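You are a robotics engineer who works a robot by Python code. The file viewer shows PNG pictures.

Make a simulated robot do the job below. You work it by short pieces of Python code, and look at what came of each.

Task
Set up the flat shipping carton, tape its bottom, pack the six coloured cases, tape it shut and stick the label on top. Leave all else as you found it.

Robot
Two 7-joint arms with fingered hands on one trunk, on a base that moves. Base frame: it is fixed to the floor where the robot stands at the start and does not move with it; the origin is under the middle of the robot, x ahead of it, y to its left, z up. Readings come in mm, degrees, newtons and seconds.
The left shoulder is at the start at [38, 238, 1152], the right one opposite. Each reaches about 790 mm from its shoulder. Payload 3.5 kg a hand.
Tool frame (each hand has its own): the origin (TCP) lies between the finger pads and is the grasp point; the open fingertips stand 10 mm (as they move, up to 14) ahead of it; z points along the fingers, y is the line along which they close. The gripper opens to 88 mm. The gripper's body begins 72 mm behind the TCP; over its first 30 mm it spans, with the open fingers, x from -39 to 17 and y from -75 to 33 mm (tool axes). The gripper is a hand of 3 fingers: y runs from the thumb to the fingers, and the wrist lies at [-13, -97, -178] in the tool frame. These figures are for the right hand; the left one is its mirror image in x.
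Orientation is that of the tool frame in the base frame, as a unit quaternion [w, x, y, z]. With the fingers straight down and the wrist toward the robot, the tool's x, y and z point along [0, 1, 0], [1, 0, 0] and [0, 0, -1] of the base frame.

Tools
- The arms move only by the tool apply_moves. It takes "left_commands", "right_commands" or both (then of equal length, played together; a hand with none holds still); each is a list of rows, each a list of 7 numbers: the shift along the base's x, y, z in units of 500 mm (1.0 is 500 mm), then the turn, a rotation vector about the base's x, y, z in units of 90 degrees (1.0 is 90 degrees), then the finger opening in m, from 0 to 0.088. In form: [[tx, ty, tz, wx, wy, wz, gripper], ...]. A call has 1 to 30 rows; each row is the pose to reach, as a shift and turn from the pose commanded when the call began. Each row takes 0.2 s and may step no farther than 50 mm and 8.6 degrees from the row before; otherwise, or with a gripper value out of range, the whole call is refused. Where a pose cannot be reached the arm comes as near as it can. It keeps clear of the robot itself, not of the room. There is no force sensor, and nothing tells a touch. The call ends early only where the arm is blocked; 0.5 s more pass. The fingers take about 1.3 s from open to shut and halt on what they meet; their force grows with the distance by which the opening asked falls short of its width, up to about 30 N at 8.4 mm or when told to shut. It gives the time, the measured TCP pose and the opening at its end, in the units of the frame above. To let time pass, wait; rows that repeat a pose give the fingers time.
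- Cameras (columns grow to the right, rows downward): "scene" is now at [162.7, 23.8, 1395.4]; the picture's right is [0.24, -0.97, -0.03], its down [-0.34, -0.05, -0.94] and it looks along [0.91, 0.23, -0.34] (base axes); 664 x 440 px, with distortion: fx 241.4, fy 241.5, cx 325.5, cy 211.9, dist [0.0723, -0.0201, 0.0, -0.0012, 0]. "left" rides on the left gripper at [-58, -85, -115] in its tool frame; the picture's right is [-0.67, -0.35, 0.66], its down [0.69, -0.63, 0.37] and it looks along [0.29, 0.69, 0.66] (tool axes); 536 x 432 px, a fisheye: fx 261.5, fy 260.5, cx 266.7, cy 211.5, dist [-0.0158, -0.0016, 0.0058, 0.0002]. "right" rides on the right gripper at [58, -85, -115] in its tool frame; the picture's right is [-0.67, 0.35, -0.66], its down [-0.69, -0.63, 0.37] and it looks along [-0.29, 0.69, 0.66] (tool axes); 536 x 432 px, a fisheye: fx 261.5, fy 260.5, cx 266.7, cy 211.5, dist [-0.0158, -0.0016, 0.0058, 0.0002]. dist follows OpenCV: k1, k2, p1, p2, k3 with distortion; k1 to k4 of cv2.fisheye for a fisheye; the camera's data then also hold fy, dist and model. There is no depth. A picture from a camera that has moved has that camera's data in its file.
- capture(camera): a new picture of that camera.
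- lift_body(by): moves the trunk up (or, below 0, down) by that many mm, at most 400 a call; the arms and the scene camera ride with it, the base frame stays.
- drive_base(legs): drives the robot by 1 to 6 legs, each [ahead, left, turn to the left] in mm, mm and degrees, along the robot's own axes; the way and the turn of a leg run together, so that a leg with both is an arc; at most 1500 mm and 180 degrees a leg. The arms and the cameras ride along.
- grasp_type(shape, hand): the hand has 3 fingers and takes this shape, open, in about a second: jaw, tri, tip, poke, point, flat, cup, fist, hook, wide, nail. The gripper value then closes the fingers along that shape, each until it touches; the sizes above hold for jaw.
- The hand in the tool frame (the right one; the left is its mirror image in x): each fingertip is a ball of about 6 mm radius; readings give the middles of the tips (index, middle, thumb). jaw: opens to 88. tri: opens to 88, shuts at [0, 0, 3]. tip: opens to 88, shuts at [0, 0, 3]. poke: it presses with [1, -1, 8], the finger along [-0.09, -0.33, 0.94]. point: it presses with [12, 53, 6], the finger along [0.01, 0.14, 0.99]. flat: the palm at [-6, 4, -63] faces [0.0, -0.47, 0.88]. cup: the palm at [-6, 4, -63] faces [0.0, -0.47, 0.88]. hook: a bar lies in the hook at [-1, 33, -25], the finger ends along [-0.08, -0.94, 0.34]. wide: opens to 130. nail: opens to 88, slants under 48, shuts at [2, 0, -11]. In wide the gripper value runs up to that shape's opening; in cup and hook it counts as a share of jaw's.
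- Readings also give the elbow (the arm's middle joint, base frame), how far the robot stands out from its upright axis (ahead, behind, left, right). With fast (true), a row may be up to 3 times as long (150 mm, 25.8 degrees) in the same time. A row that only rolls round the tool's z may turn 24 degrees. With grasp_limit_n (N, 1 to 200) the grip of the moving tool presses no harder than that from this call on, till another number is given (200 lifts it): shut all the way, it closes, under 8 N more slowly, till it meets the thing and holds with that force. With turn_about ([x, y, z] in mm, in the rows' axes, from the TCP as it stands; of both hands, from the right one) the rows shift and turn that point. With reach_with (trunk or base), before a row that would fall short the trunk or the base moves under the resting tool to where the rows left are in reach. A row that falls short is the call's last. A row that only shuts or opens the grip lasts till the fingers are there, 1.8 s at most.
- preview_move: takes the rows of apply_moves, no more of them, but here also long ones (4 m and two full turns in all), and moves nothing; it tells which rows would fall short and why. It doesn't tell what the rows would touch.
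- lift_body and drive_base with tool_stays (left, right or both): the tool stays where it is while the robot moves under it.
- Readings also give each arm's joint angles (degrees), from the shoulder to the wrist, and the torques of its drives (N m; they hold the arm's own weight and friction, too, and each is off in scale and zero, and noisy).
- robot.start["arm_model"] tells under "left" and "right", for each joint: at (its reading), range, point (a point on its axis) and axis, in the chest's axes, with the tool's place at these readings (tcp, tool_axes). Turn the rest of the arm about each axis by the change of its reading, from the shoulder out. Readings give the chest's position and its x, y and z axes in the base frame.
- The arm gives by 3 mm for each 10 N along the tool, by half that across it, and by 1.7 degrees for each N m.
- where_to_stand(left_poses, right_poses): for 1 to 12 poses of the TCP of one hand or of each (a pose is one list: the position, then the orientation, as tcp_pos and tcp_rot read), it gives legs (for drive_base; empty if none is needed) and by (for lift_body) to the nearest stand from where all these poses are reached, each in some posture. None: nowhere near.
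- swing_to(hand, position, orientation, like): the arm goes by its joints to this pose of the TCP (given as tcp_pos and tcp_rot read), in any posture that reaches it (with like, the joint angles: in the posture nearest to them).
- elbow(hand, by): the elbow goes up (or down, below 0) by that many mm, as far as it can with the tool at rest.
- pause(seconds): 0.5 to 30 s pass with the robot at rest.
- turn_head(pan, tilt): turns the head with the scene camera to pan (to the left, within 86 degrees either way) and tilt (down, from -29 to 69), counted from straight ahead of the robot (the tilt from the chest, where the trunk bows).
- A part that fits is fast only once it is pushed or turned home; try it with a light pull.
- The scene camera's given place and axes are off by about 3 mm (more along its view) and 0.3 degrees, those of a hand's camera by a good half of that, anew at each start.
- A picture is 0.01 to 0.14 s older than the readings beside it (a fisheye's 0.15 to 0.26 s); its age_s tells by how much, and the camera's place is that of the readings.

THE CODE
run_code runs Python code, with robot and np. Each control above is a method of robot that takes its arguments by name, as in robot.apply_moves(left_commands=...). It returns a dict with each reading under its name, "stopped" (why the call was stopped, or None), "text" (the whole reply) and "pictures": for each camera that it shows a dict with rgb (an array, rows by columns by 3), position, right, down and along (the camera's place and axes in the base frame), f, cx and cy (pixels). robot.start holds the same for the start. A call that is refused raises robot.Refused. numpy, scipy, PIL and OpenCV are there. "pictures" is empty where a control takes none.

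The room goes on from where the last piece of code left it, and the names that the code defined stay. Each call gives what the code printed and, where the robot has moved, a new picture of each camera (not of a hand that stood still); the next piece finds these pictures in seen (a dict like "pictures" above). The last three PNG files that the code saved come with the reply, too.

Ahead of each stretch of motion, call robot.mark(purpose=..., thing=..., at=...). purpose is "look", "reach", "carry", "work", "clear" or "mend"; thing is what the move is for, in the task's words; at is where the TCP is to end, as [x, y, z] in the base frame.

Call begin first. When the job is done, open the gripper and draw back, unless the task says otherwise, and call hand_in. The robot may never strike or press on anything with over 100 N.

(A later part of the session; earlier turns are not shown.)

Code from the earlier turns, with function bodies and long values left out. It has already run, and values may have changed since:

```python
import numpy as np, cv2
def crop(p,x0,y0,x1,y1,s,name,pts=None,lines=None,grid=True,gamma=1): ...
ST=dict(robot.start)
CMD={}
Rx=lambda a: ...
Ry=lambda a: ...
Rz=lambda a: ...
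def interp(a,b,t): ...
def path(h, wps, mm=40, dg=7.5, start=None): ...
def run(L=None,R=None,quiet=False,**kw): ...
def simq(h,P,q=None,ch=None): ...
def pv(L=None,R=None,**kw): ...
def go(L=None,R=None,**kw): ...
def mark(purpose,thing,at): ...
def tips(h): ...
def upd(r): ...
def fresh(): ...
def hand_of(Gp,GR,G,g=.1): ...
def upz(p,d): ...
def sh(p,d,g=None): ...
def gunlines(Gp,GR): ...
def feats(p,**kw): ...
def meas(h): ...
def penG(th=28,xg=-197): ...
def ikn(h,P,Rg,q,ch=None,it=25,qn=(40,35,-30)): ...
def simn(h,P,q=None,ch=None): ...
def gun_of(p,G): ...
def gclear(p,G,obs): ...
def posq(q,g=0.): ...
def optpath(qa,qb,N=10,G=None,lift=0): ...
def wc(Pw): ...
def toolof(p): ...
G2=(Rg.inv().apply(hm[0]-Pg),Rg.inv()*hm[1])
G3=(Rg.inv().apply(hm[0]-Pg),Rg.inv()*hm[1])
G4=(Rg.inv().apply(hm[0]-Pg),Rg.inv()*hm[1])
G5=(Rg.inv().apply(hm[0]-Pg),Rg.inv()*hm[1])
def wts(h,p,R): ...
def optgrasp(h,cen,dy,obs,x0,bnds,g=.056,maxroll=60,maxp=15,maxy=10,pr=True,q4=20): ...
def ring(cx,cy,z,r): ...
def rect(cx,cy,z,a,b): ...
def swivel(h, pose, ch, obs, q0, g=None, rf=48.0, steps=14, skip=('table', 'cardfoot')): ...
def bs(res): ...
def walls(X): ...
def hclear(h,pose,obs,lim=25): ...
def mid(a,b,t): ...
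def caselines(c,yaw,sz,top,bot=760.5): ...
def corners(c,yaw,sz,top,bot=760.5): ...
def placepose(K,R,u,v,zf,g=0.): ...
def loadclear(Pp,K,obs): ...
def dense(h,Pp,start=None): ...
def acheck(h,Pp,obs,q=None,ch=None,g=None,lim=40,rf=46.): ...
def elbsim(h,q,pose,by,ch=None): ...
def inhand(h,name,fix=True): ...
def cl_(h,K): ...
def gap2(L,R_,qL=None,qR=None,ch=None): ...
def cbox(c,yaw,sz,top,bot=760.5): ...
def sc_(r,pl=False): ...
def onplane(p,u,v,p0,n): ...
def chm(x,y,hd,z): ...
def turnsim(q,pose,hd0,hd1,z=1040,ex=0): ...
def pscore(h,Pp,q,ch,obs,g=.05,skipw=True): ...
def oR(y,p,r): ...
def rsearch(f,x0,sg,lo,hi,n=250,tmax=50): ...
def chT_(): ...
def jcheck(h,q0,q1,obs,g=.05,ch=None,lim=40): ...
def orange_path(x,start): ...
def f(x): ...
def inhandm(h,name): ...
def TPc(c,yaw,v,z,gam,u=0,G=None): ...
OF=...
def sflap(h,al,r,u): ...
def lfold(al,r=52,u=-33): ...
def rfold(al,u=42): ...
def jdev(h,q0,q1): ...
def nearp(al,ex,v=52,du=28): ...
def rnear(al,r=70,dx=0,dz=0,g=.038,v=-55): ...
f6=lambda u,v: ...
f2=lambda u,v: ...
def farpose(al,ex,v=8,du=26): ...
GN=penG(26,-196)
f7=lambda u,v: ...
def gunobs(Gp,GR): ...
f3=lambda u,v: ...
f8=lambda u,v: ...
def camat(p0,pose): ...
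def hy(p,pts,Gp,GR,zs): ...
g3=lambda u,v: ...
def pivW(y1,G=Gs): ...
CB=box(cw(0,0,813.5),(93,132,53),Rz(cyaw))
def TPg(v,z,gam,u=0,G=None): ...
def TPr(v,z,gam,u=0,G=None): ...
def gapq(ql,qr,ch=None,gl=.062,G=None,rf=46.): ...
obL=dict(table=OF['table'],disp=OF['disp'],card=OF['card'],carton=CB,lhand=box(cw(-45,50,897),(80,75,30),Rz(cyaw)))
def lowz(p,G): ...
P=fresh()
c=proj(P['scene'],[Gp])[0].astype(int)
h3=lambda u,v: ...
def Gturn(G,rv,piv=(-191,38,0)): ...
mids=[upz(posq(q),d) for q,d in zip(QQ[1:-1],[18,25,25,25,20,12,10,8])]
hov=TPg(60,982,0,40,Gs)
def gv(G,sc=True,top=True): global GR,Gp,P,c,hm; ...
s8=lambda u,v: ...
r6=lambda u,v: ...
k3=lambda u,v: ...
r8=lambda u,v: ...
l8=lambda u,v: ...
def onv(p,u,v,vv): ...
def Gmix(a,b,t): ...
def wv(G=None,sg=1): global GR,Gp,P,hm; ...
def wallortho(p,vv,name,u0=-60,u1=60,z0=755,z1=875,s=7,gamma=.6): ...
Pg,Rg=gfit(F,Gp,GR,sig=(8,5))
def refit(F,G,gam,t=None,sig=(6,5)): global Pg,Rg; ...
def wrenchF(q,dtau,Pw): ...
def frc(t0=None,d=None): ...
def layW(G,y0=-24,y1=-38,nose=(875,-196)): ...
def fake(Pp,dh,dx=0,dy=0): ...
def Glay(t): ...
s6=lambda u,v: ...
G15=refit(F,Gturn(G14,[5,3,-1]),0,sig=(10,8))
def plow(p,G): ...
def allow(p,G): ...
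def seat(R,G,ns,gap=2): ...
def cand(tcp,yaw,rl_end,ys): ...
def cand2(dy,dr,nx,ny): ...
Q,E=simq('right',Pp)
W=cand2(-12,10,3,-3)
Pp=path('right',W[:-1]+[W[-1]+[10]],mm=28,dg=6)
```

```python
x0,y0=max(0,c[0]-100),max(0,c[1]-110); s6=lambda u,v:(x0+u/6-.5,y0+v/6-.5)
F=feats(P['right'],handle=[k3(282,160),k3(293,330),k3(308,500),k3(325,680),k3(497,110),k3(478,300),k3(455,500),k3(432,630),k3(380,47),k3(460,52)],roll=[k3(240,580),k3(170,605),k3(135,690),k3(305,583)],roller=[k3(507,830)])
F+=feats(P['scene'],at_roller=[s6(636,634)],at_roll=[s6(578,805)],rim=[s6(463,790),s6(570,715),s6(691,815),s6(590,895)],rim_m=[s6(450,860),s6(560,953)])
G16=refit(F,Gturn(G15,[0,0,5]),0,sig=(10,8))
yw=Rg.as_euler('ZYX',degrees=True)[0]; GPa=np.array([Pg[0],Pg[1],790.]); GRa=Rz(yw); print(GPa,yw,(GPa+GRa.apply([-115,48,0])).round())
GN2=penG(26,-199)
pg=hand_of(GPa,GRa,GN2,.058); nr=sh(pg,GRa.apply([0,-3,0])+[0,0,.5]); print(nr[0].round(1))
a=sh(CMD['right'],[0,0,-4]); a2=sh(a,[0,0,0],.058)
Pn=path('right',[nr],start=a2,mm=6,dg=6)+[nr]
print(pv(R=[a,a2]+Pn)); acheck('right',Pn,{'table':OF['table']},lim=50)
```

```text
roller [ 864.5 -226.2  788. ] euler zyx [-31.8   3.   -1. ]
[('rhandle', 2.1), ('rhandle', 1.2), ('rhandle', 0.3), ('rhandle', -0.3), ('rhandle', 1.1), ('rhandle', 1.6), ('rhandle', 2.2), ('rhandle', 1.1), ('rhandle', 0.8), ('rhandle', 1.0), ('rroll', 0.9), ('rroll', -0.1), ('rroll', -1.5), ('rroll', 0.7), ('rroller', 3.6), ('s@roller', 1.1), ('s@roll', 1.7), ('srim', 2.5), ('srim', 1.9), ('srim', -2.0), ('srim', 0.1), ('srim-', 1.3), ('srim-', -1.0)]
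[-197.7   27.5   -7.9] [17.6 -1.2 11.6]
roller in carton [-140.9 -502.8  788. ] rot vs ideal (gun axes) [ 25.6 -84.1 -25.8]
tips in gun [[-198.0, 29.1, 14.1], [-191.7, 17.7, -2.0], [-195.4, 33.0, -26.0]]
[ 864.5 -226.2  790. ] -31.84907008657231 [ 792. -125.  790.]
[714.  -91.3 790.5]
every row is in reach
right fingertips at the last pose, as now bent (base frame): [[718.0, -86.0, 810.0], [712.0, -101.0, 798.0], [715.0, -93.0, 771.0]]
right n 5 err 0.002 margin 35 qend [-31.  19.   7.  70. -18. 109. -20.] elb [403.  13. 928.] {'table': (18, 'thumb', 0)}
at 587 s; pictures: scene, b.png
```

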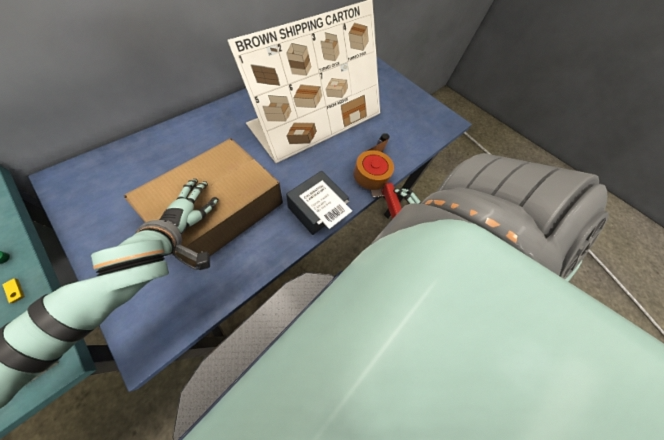

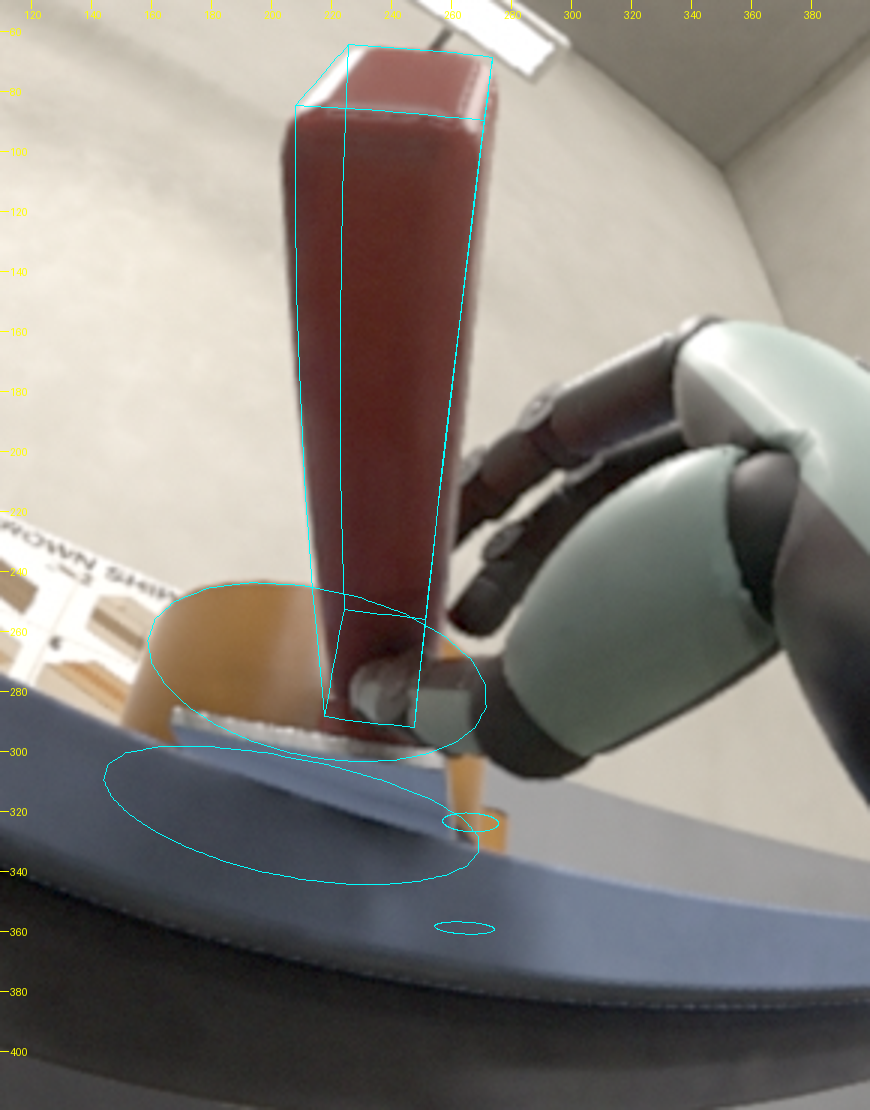

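```python
a=sh(CMD['right'],[0,0,-5]); a2=sh(a,[0,0,0],.056); nr[2]=.056
Pn=path('right',[nr],start=a2,mm=6,dg=6)+[nr]
r=go(R=[a,a2]+Pn); print(ST['right_fingertips'])
P=fresh(); gl=gunlines(GPa,GRa)
crop(P['scene'],340,120,450,240,8,'/tmp/a.png',lines=gl,pts=tips('right'),gamma=.8)
crop(P['right'],150,50,420,400,3,'/tmp/b.png',lines=gl,gamma=.6)
```

```text
right pos [713.7 -92.7 789.7] err [-0.3 -1.4 -0.8] [ 0.2 -0.1 -0.2] w 56.1 q [-31.1  19.    7.5  69.1 -17.9 110.2 -19.5] elbow [406.9  17.1 928.6]
base [513.4, 353.6, 2.5] chest [520.8, 352.5, 1168.0] t 589.6
[[4.7, 34.7, 3.8], [-9.3, 34.3, 4.4], [-0.2, -34.9, 2.0]]
at 590 s; pictures: scene, right, a.png, b.png
```

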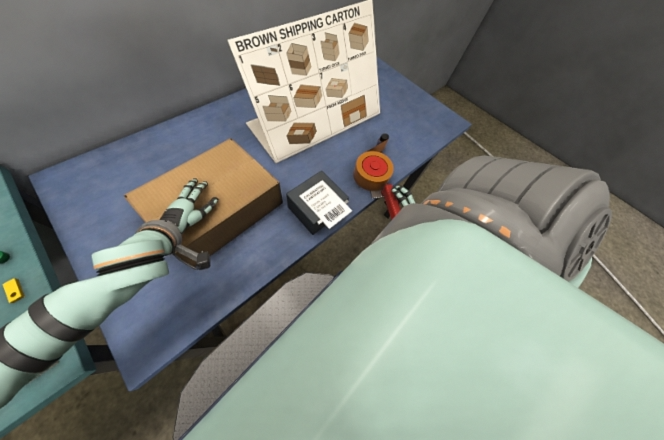

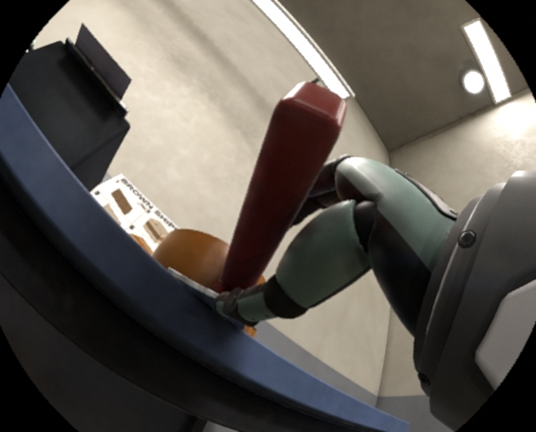

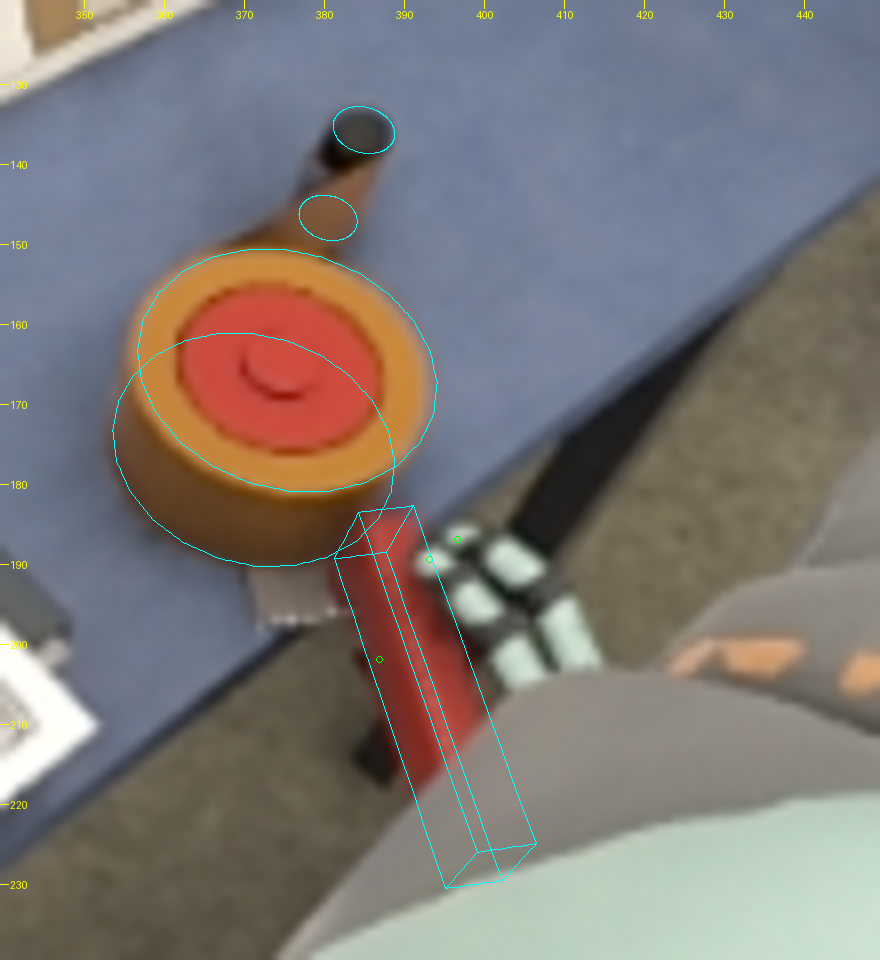

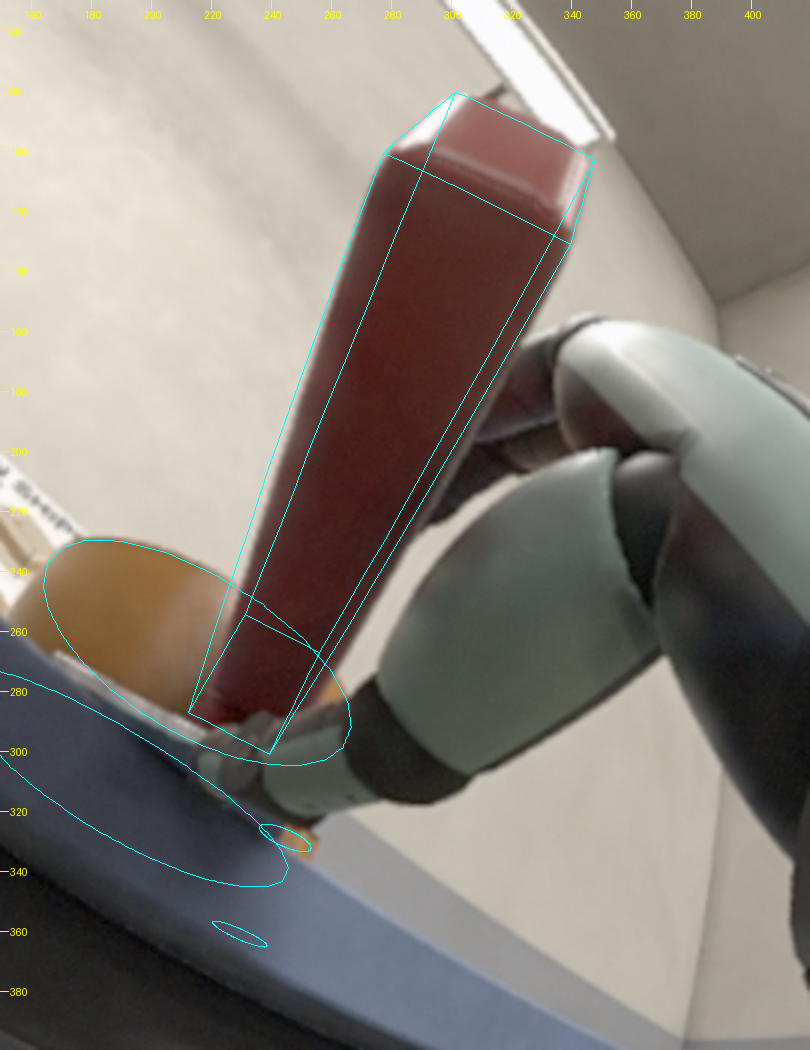

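```python
pts=[g3(380,170),g3(332,320),g3(268,510),g3(220,675),g3(572,250),g3(505,380),g3(425,525),g3(335,680)]
hy(P['right'],pts,GPa,GRa,[-13]*8); hy(P['right'],[g3(462,94),g3(545,122)],GPa,GRa,[14,14]); hy(P['right'],[g3(430,150),g3(555,205)],GPa,GRa,[-14,-14])
hm=toolof(P['right']); print('tcp',GRa.inv().apply(hm[0]-GPa).round(1),GRa.inv().apply(meas('right')[0]-GPa).round(1))
for nm,G in(('G2',G2),('G3',G3),('G4',G4),('G5',G5)):
    print(nm,G[0].round(1),np.degrees((G[1]*GN[1].inv()).as_rotvec()).round(1),(G[0]+G[1].apply([[5.3,19,3.5],[-9.3,19,3.5],[0,-21,2]])).round(1).tolist())
GT=Gturn((np.array([-199,38.2+5,0.]),GN[1]),[-14,0,4],piv=(-199,43.2,0))
print((GT[0]+GT[1].apply([[5.3,21,3.5],[-9.3,21,3.5],[0,-21,2]])-[0,38.2,0]).round(1).tolist())
```

```text
cam [-324.8   34.1  -85.6] [[-292.3, 48.3], [-272.6, 47.4], [-237.1, 46.8], [-183.6, 44.8], [-293.7, 27.6], [-275.9, 26.9], [-249.3, 26.1], [-202.8, 24.9]]
cam [-324.8   34.1  -85.6] [[-295.4, 47.2], [-296.8, 36.1]]
cam [-324.8   34.1  -85.6] [[-297.0, 44.2], [-297.6, 31.2]]
tcp [-199.7   34.2   -1.1] [-198.5   33.8   -0.3]
G2 [-200.4   44.4   -1. ] [-16.4  -1.8   5.5] [[-201.0, 55.8, 15.5], [-193.5, 43.9, 19.3], [-197.8, 39.5, -21.3]]
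G3 [-200.4   43.8   -2.1] [-13.8  -0.6   2.3] [[-200.1, 54.5, 14.8], [-193.2, 42.0, 18.0], [-198.3, 39.7, -22.7]]
G4 [-201.3   45.9   -3.4] [-16.2  -0.    5.8] [[-201.4, 57.2, 13.1], [-193.7, 45.3, 16.7], [-199.3, 41.0, -23.8]]
G5 [-205.3   54.6  -15.9] [-27.7  14.2  17.8] [[-203.7, 69.4, -2.5], [-193.2, 59.9, 1.0], [-207.3, 45.5, -34.9]]
[[-198.8, 16.2, 18.8], [-191.5, 4.0, 22.0], [-197.1, 0.9, -20.6]]
at 590 s; pictures: none, as the robot has not moved
```

```python
GT=Gturn((np.array([-199,35.1+4.6,0.]),GN[1]),[-14,0,4],piv=(-199,35.1+4.6,0))
pg=hand_of(GPa,GRa,GT,.050); pg=sh(pg,[0,.3,.8]); print(pg[0].round(1))
Pn=path('right',[pg],mm=3,dg=5)
r=go(R=Pn+[pg]); Pa=fresh(); hm=toolof(Pa['right']); print('tcp',GRa.inv().apply(hm[0]-GPa).round(1),GRa.inv().apply(tips('right')-GPa).round(1).tolist())
crop(Pa['right'],150,50,420,400,3,'/tmp/b.png',lines=gl,gamma=.6)
```

```text
[716.4 -87.1 790.8]
right pos [715.5 -88.  790. ] err [-0.9 -0.9 -0.8] [ 0.2 -0.1 -0. ] w 50.3 q [-34.7  23.3   7.6  73.4 -22.  103.2 -22.2] elbow [388.8  -3.4 948.8]
base [513.5, 353.7, 2.5] chest [520.9, 352.4, 1168.0] t 590.9
tcp [-200.4   38.9    0.1] [[-198.8, 52.5, 28.7], [-192.0, 40.0, 31.5], [-197.3, 32.2, -30.5]]
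at 591 s; pictures: scene, right, b.png
```

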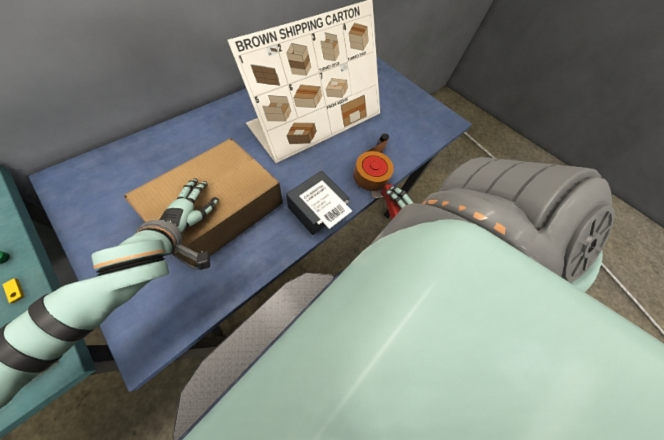

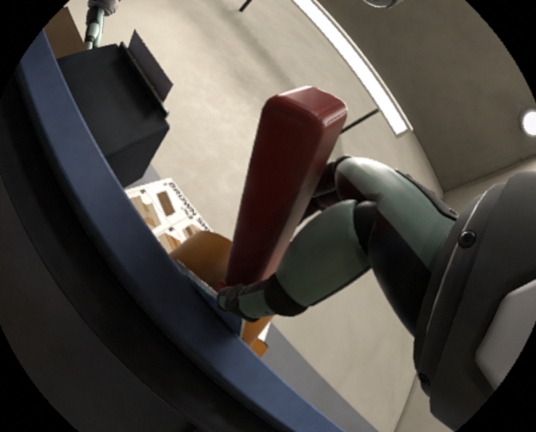

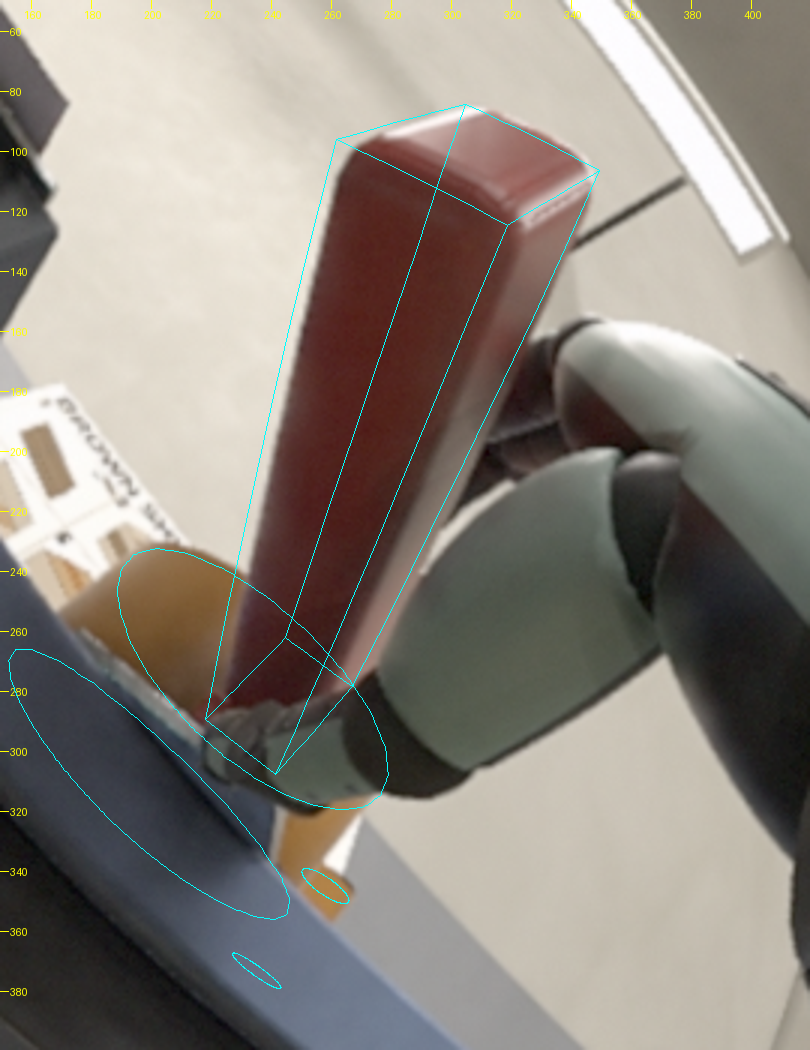

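```python
run(R=[sh(CMD['right'],[0,0,0],0.)]*2,grasp_limit_n=200); print(ST['right_fingertips'])
PQ=fresh(); hm=toolof(PQ['right']); print('tcp',GRa.inv().apply(hm[0]-GPa).round(1),GRa.inv().apply(tips('right')-GPa).round(1).tolist())
crop(PQ['right'],150,50,420,400,3,'/tmp/a.png',lines=gl,gamma=.6); crop(PQ['scene'],340,120,450,240,8,'/tmp/b.png',lines=gl,gamma=.8)
```

```text
right pos [715.4 -88.1 789.5] err [-1.  -1.  -1.3] [ 0.   0.1 -0.1] w 23.9 q [-34.7  23.3   7.6  73.5 -21.9 102.9 -22.2] elbow [388.8  -3.4 948.8]
base [513.5, 353.6, 2.5] chest [520.8, 352.3, 1167.9] t 592.7
[[5.0, 15.5, 2.9], [-9.0, 18.1, 2.7], [-1.2, -22.1, 2.1]]
tcp [-201.    37.9   -1.6] [[-199.6, 48.0, 13.1], [-192.8, 36.7, 18.7], [-196.9, 33.3, -21.9]]
at 593 s; pictures: scene, right, a.png, b.png
```

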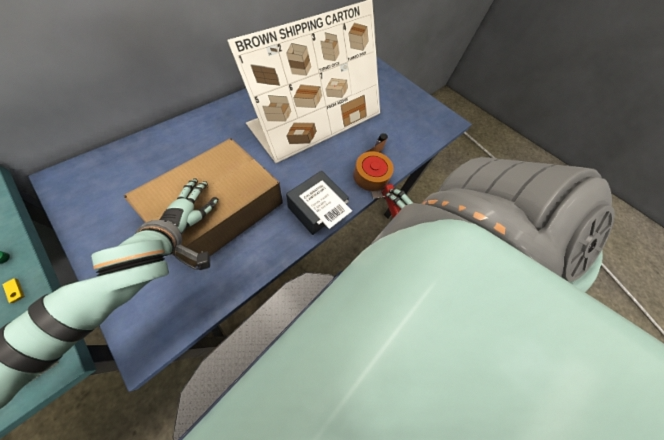

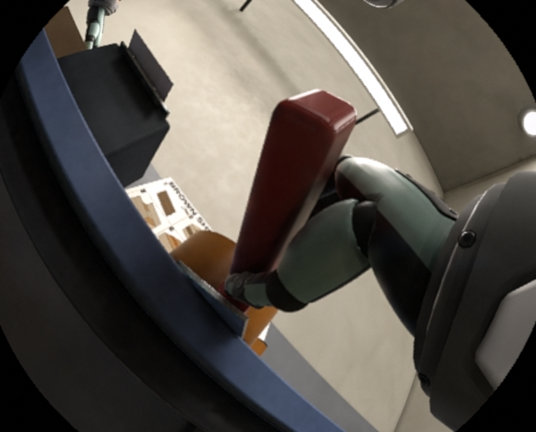

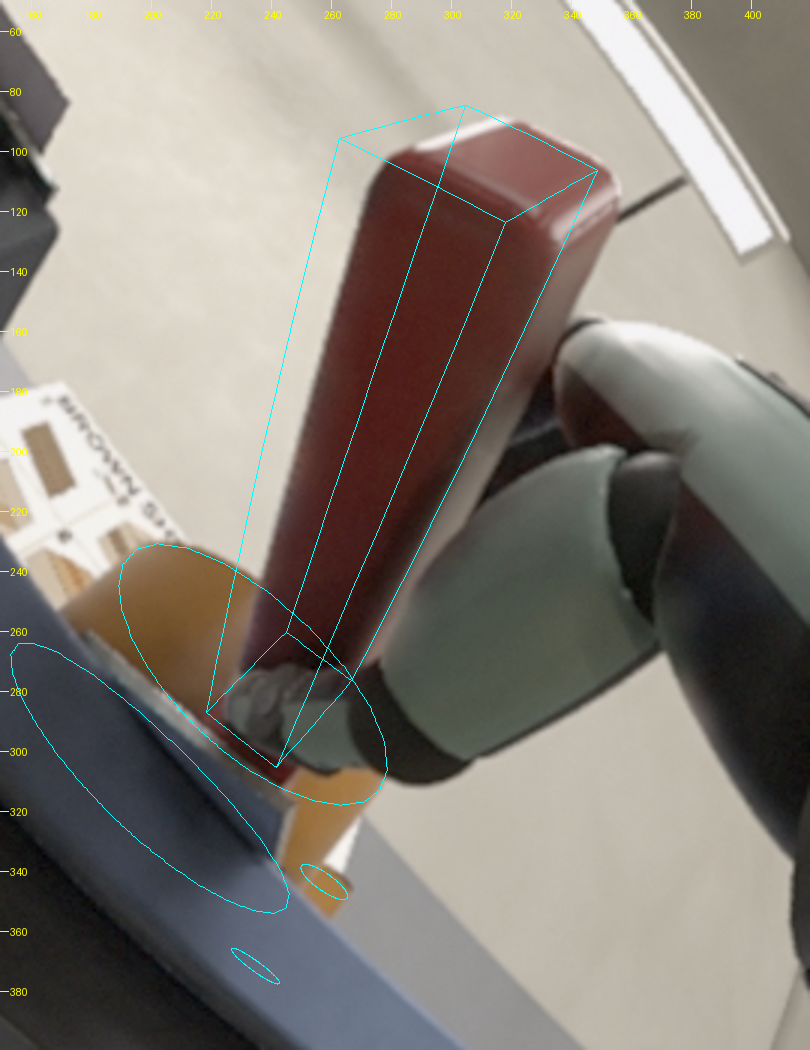

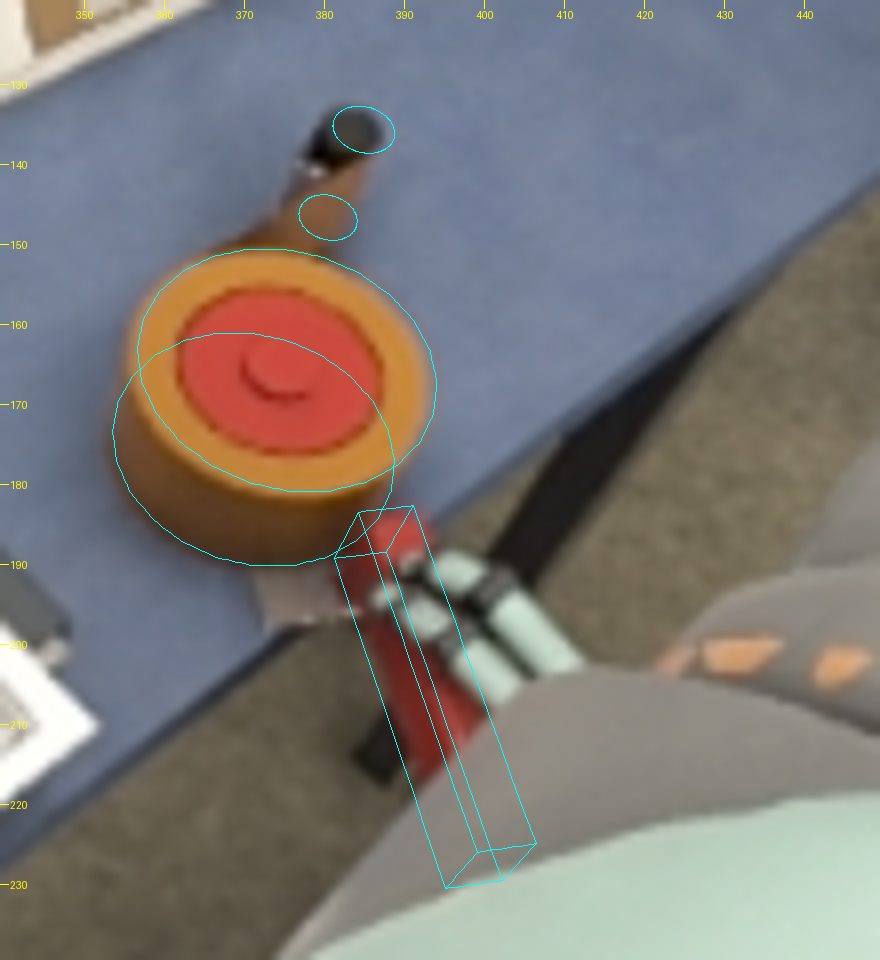

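```python
P=PQ; hm=toolof(P['right']); s8=lambda u,v:(340+u/8-.5,120+v/8-.5)
F=feats(P['right'],handle=[g3(365,200),g3(328,330),g3(283,500),g3(243,665),g3(618,215),g3(565,325),g3(495,485),g3(510,120),g3(590,160)],roll=[g3(205,545),g3(140,560),g3(90,595)],roller=[g3(352,890),g3(337,912)])
F+=feats(P['scene'],at_roller=[s8(356,132)],at_roll=[s8(281,369)],rim=[s8(127,345),s8(270,248),s8(433,385),s8(300,497)],rim_m=[s8(108,440),s8(250,570)])
GA=refit(F,GT,0,sig=(4,2))
def raiseW(G,ns,y0,y1,r1):
    return [seat(Rz(y0+(y1-y0)*min(1,pit/40))*Ry(pit)*Rx(r1*min(1,pit/50))*G[1],G,ns,gap=1.) for pit in(5,12,22,33,44,55)]
for y1,r1 in((-32,0),(-38,0),(-44,0),(-38,-8)):
    Wr=raiseW(GA,Pg[:2],-31,y1,r1); Pp=path('right',Wr+[interp(upz(Wr[-1],32),mids[0],.25)]+mids+[hov],mm=38,dg=7); Q,E=simq('right',Pp)
    print(y1,r1,len(Pp),pv(R=Pp)[:120].split('\n')[0],E.max().round(3),Q[:18:3].round(),Q[-1].round())
```

```text
roller [ 865.3 -224.7  790.3] euler zyx [-30.6   0.2  -0.6]
[('rhandle', 1.2), ('rhandle', 0.8), ('rhandle', -0.0), ('rhandle', -1.7), ('rhandle', 0.5), ('rhandle', 1.0), ('rhandle', 3.4), ('rhandle', 0.7), ('rhandle', 0.9), ('rroll', 1.8), ('rroll', -2.9), ('rroll', -2.1), ('rroller', 2.8), ('rroller', 1.9), ('s@roller', 1.8), ('s@roll', 2.8), ('srim', 4.4), ('srim', 1.1), ('srim', -2.2), ('srim', 0.6), ('srim-', 2.8), ('srim-', 0.7)]
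[-200.1   40.5   -2.1] [-13.4  -0.2   2.8]
roller in carton [-140.1 -501.4  790.3] rot vs ideal (gun axes) [ 24.5 -87.1 -25.4]
tips in gun [[-200.1, 49.8, 11.6], [-193.6, 38.4, 17.1], [-197.5, 35.4, -23.6]]
-32 0 34 right hand would fall short: row 28, 29, 30 (row 28: joint 2 at its end (1 is at the shoulder); short by 4.0 mm and 0.0  0.431 [[-40.  24.   8.  82. -15.  92. -16.]
 [-50.  28.   9. 102.  -1.  68.  -4.]
 [-61.  37.  17. 120.  19.  40.  10.]
 [-63.  43.  32. 128.   8.  12.  57.]
 [-63.  49.  42. 134. -64.   8. 147.]
 [-61.  71.  37. 138. -55. -12. 160.]] [-46. 144.  73. 108.  91. -47. 117.]
-38 0 34 every row is in reach 0.002 [[-40.  23.   8.  83. -15.  91. -16.]
 [-50.  26.   9. 104.   1.  64.  -5.]
 [-58.  30.  17. 124.  23.  32.   7.]
 [-58.  37.  31. 133.  46.  -0.  22.]
 [-59.  47.  41. 138.  58. -11.  34.]
 [-48.  56.  35. 139.  62. -12.  38.]] [ 94.  48. -54. 108.  89. -92. 122.]
-44 0 34 every row is in reach 0.002 [[-40.  23.   8.  84. -14.  90. -17.]
 [-50.  23.   9. 106.   2.  61.  -6.]
 [-55.  22.  17. 128.  26.  23.   3.]
 [-48.  23.  33. 138.  49. -18.  20.]
 [-52.  41.  40. 141.  47. -23.  47.]
 [-49.  58.  35. 138.  54. -10.  44.]] [ 95.  49. -55. 108.  89. -91. 122.]
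-38 -8 34 right hand would fall short: row 28, 29, 30 (row 28: joint 2 at its end (1 is at the shoulder); short by 4.0 mm and 0.0  0.002 [[-40.  23.   8.  83. -15.  91. -17.]
 [-51.  27.  10. 104.   0.  63.  -5.]
 [-59.  33.  17. 124.  21.  31.   8.]
 [-63.  45.  31. 132.  35.   5.  31.]
 [-62.  50.  43. 136.  86.  -9.   4.]
 [-43.  50.  36. 139.  75. -20.  26.]] [ 93.  47. -52. 108.  89. -94. 122.]
at 593 s; pictures: scene, b.png
```

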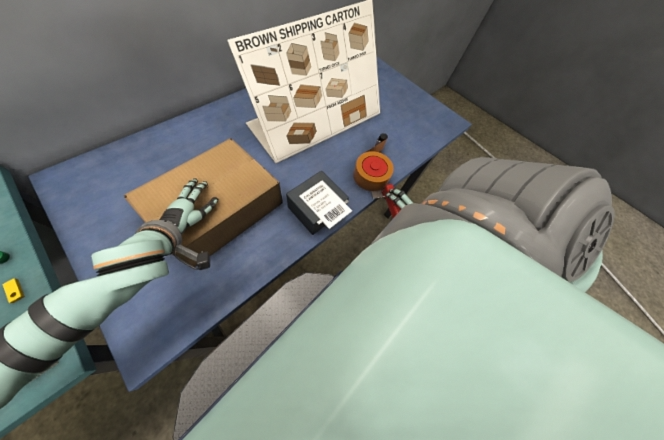

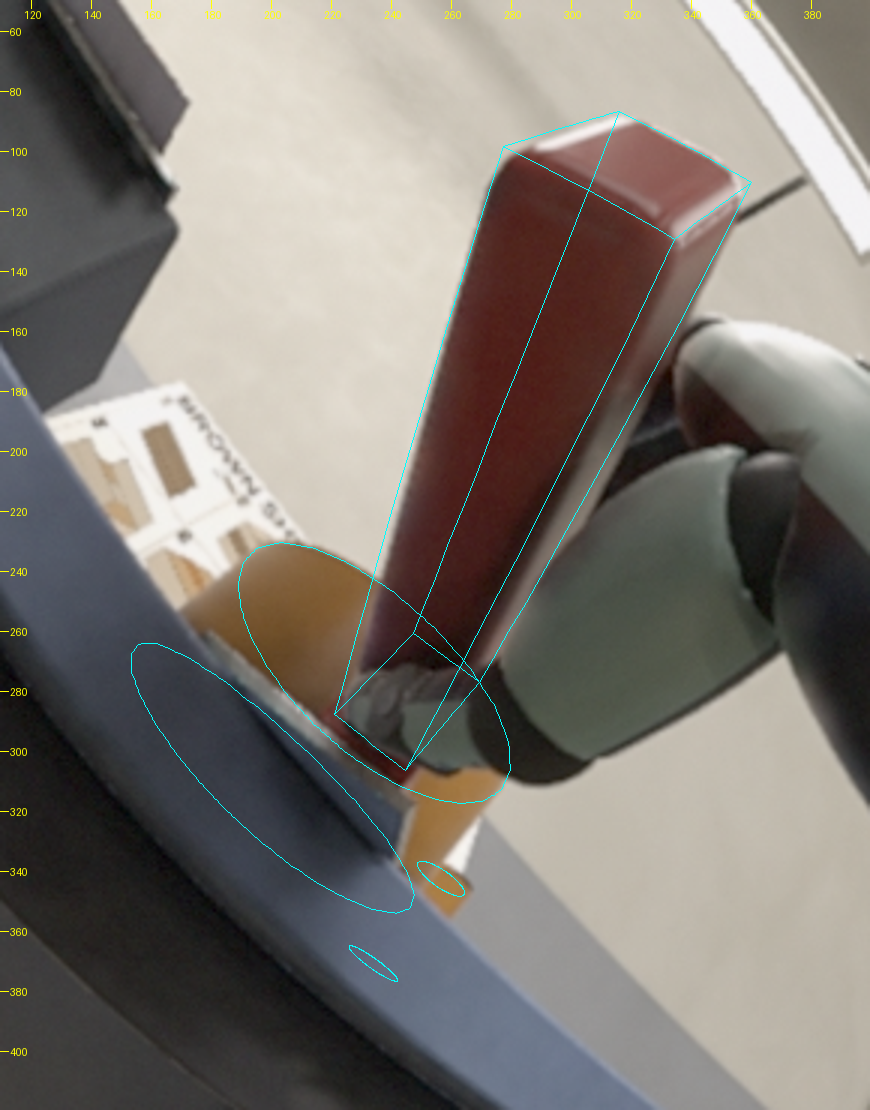

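```python
Wr=raiseW(GA,Pg[:2],-31,-43,0); Pr1=path('right',[Wr[0]+[8]]+Wr[1:],mm=30,dg=6); Q,E=simq('right',Pr1); qa=Q[-1]; print(qa.round())
hb=TPg(20,975,5,45,GA); qb,e=ikn('right',hb[0],hb[1],np.array([70,45,-38,105,84,-85,90.])); print(qb.round(),e)
QQ,c_=optpath(qa,qb,8,G=GA,lift=130)
midsA=[upz(posq(q),d) for q,d in zip(QQ[1:-1],[18,25,25,25,20,12,10,8])]
hovA=TPg(60,982,0,40,GA)
PCA=path('right',[interp(upz(Wr[-1],32),midsA[0],.25)+[18]]+midsA+[hovA],mm=38,dg=6.5,start=Wr[-1])
print(len(Pr1),len(PCA),pv(R=Pr1+PCA)[:150]); Q=acheck('right',Pr1+PCA,{**OF,'carton':CB},lim=60); print(Q[::4].round())
for G in(GA,Gturn(GA,[0,-5,8])): print({k:min(gclear(p,G,obL)[k] for p in PCA[2:]) for k in obL})
print([gun_of(p,GA)[1].apply([0,1,0])[2].round(2).item() for p in PCA[::3]])
```

```text
[-48.  30.  38. 137.  55. -26.  29.]
[ 78.  50. -33. 103. 103. -90.  90.] 2.2931576550033824e-06
12 23 every row is in reach
right fingertips at the last pose, as now bent (base frame): [[1043.0, 390.0, 1182.0], [1048.0, 379.0, 1175.0], [1007.0, 375.0, 
right n 35 err 0.582 margin 3 qend [-63. 144.  89. 109. 105. -42.  81.] elb [ 757.  -63. 1308.] {'table': (32, 'thumb', 0)}
[[-37.  23.   8.  79. -18.  96. -19.]
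 [-50.  24.   9. 106.   2.  62.  -6.]
 [-55.  24.  22. 132.  34.  11.   8.]
 [-47.  31.  39. 139.  56. -28.  31.]
 [-40.  46.  39. 138.  66. -37.  42.]
 [-31.  70.  36. 138.  83. -40.  48.]
 [ -5. 101.  15. 132.  96. -24.  46.]
 [-34. 132.  47. 117. 137. -12.  18.]
 [-63. 144.  89. 105. 112. -41.  69.]]
{'table': 25, 'disp': 45, 'card': 46, 'carton': 45, 'lhand': 34}
{'table': 25, 'disp': 35, 'card': 55, 'carton': 57, 'lhand': 42}
[0.0, 0.04, 0.07, 0.08, 0.06, 0.06, 0.07, 0.03]
at 593 s; pictures: scene
```

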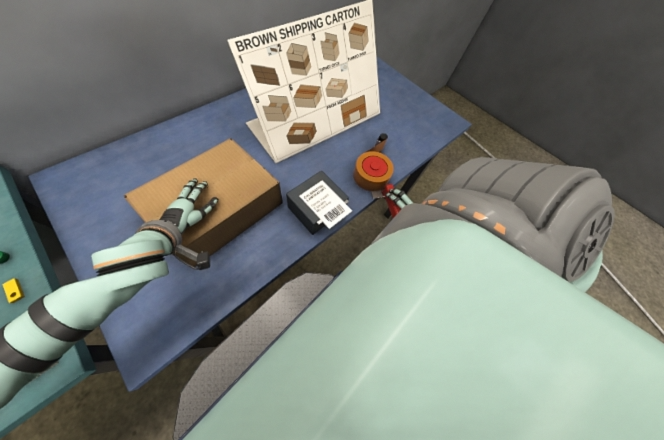

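```python
mark('carry','tape gun',hovA[0])
r=go(R=Pr1); print(ST['right_fingertips']); gv(GA,top=False); print(pv(R=PCA)[:150]); Q,E=simn('right',PCA); print(Q[::4].round(),E.max())
```

```text
right pos [ 806.1 -116.5  949. ] err [-1.6 -0.9 -0.5] [0.1 0.5 0.1] w 22.8 q [-49.5  31.4  37.8 137.1  54.2 -23.8  29.5] elbow [ 341.2  -39.1 1030.3]
base [513.4, 353.7, 2.5] chest [520.8, 352.0, 1167.9] t 595.7
[[6.0, 10.8, 1.1], [-9.0, 18.1, 2.7], [2.7, -20.8, 1.8]]
roller by hand pose [ 862.1 -225.7  786.1] [-143.3 -502.3  786.1]
every row is in reach
right fingertips at the last pose, as now bent (base frame): [[1038.0, 389.0, 1184.0], [1048.0, 379.0, 1175.0], [1008.0, 378.0, 
[[-47.  31.  39. 139.  57. -29.  30.]
 [-35.  41.  41. 138.  72. -45.  37.]
 [-22.  61.  35. 138.  88. -54.  47.]
 [ 10.  82.  12. 133.  96. -48.  51.]
 [ 56.  77. -25. 123.  99. -57.  61.]
 [ 82.  59. -42. 109. 101. -77.  84.]] 2.7345605433150286e-05
at 596 s; pictures: scene, right, a.png, b.png
```

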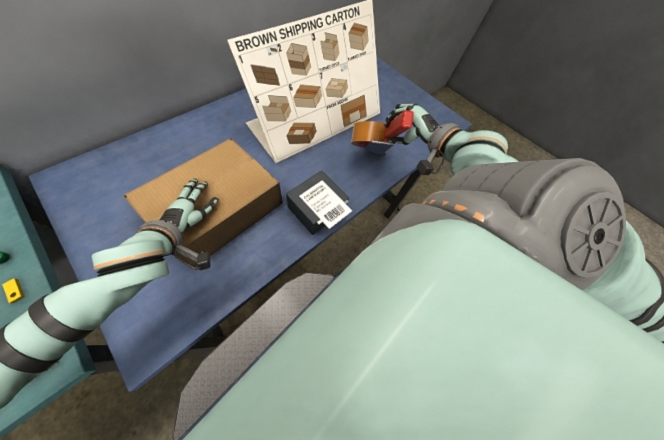

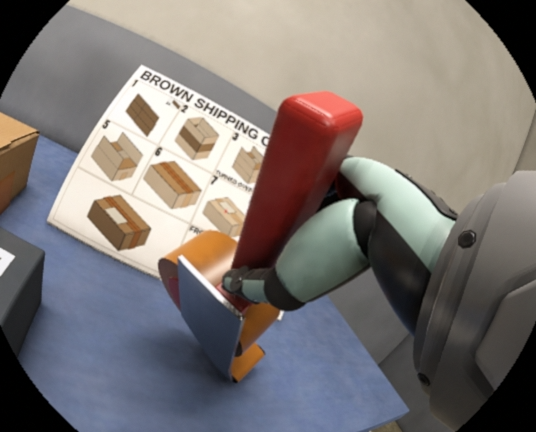

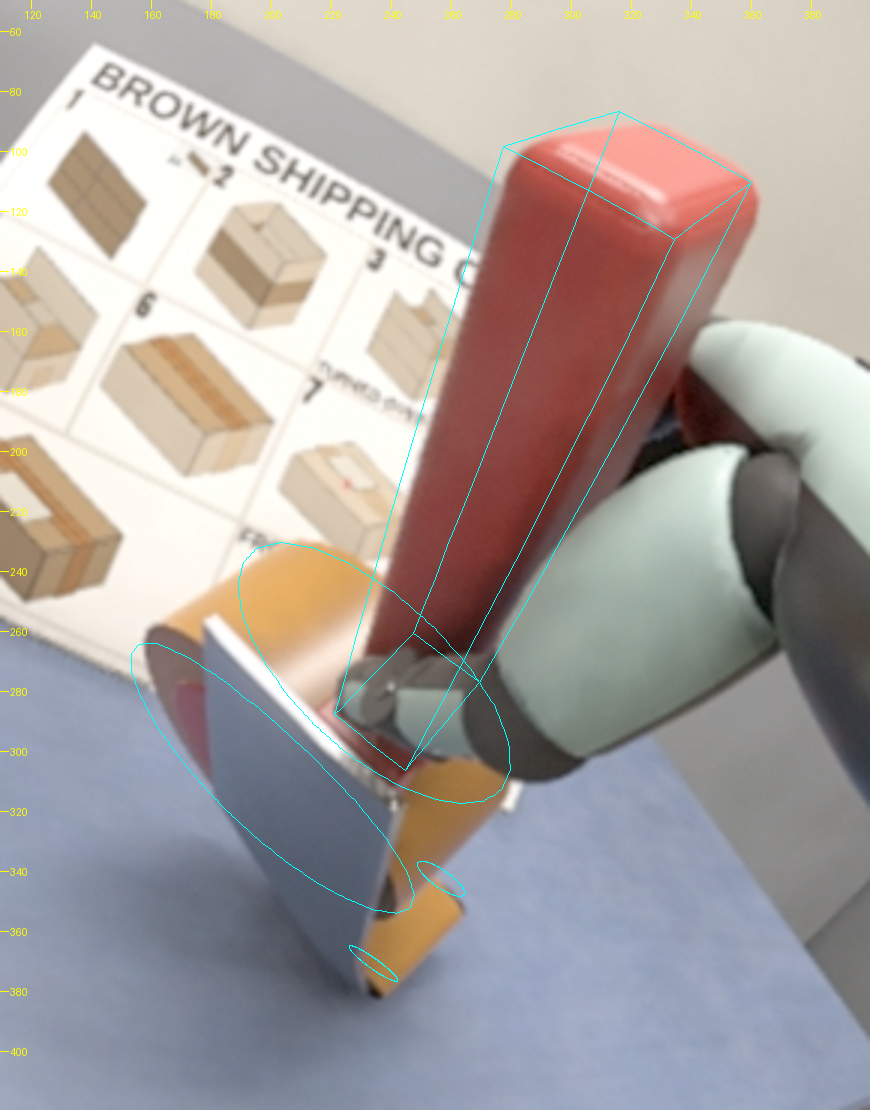

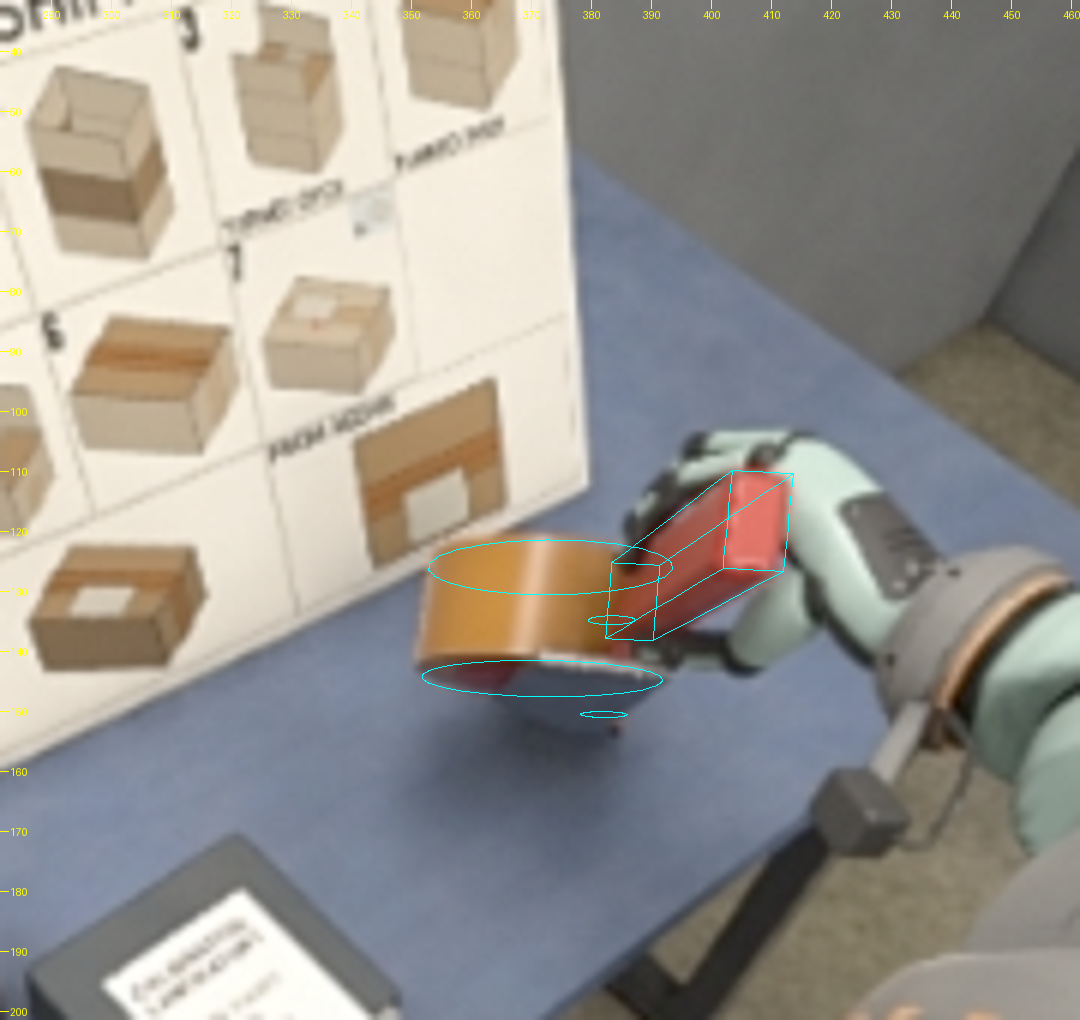

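```python
r=upd(robot.turn_head(pan=2,tilt=44))
r=go(R=PCA); print(ST['right_fingertips'],wc(tips('left')).round(1)); gv(GA)
```

```text
right pos [1029.4  379.9 1181.8] err [-0.3 -1.1 -0.3] [-0.4 -0.6 -0.1] w 22.1 q [ 94.5  50.  -52.8 101.5 102.  -82.1  95.9] elbow [ 867.6    7.8 1231.3]
base [513.4, 353.6, 2.5] chest [522.9, 354.4, 1169.9] t 602.6
[[4.9, 12.6, 2.0], [-10.5, 20.4, 3.3], [-1.2, -20.0, 1.5]] [[  6.   -4.6 869.5]
 [ 28.3   6.9 867.8]
 [-43.4   2.2 872. ]]
roller by hand pose [1035.3  338.8  983.7] [ 42.6  58.2 983.7]
at 603 s; pictures: scene, right, a.png, b.png
```

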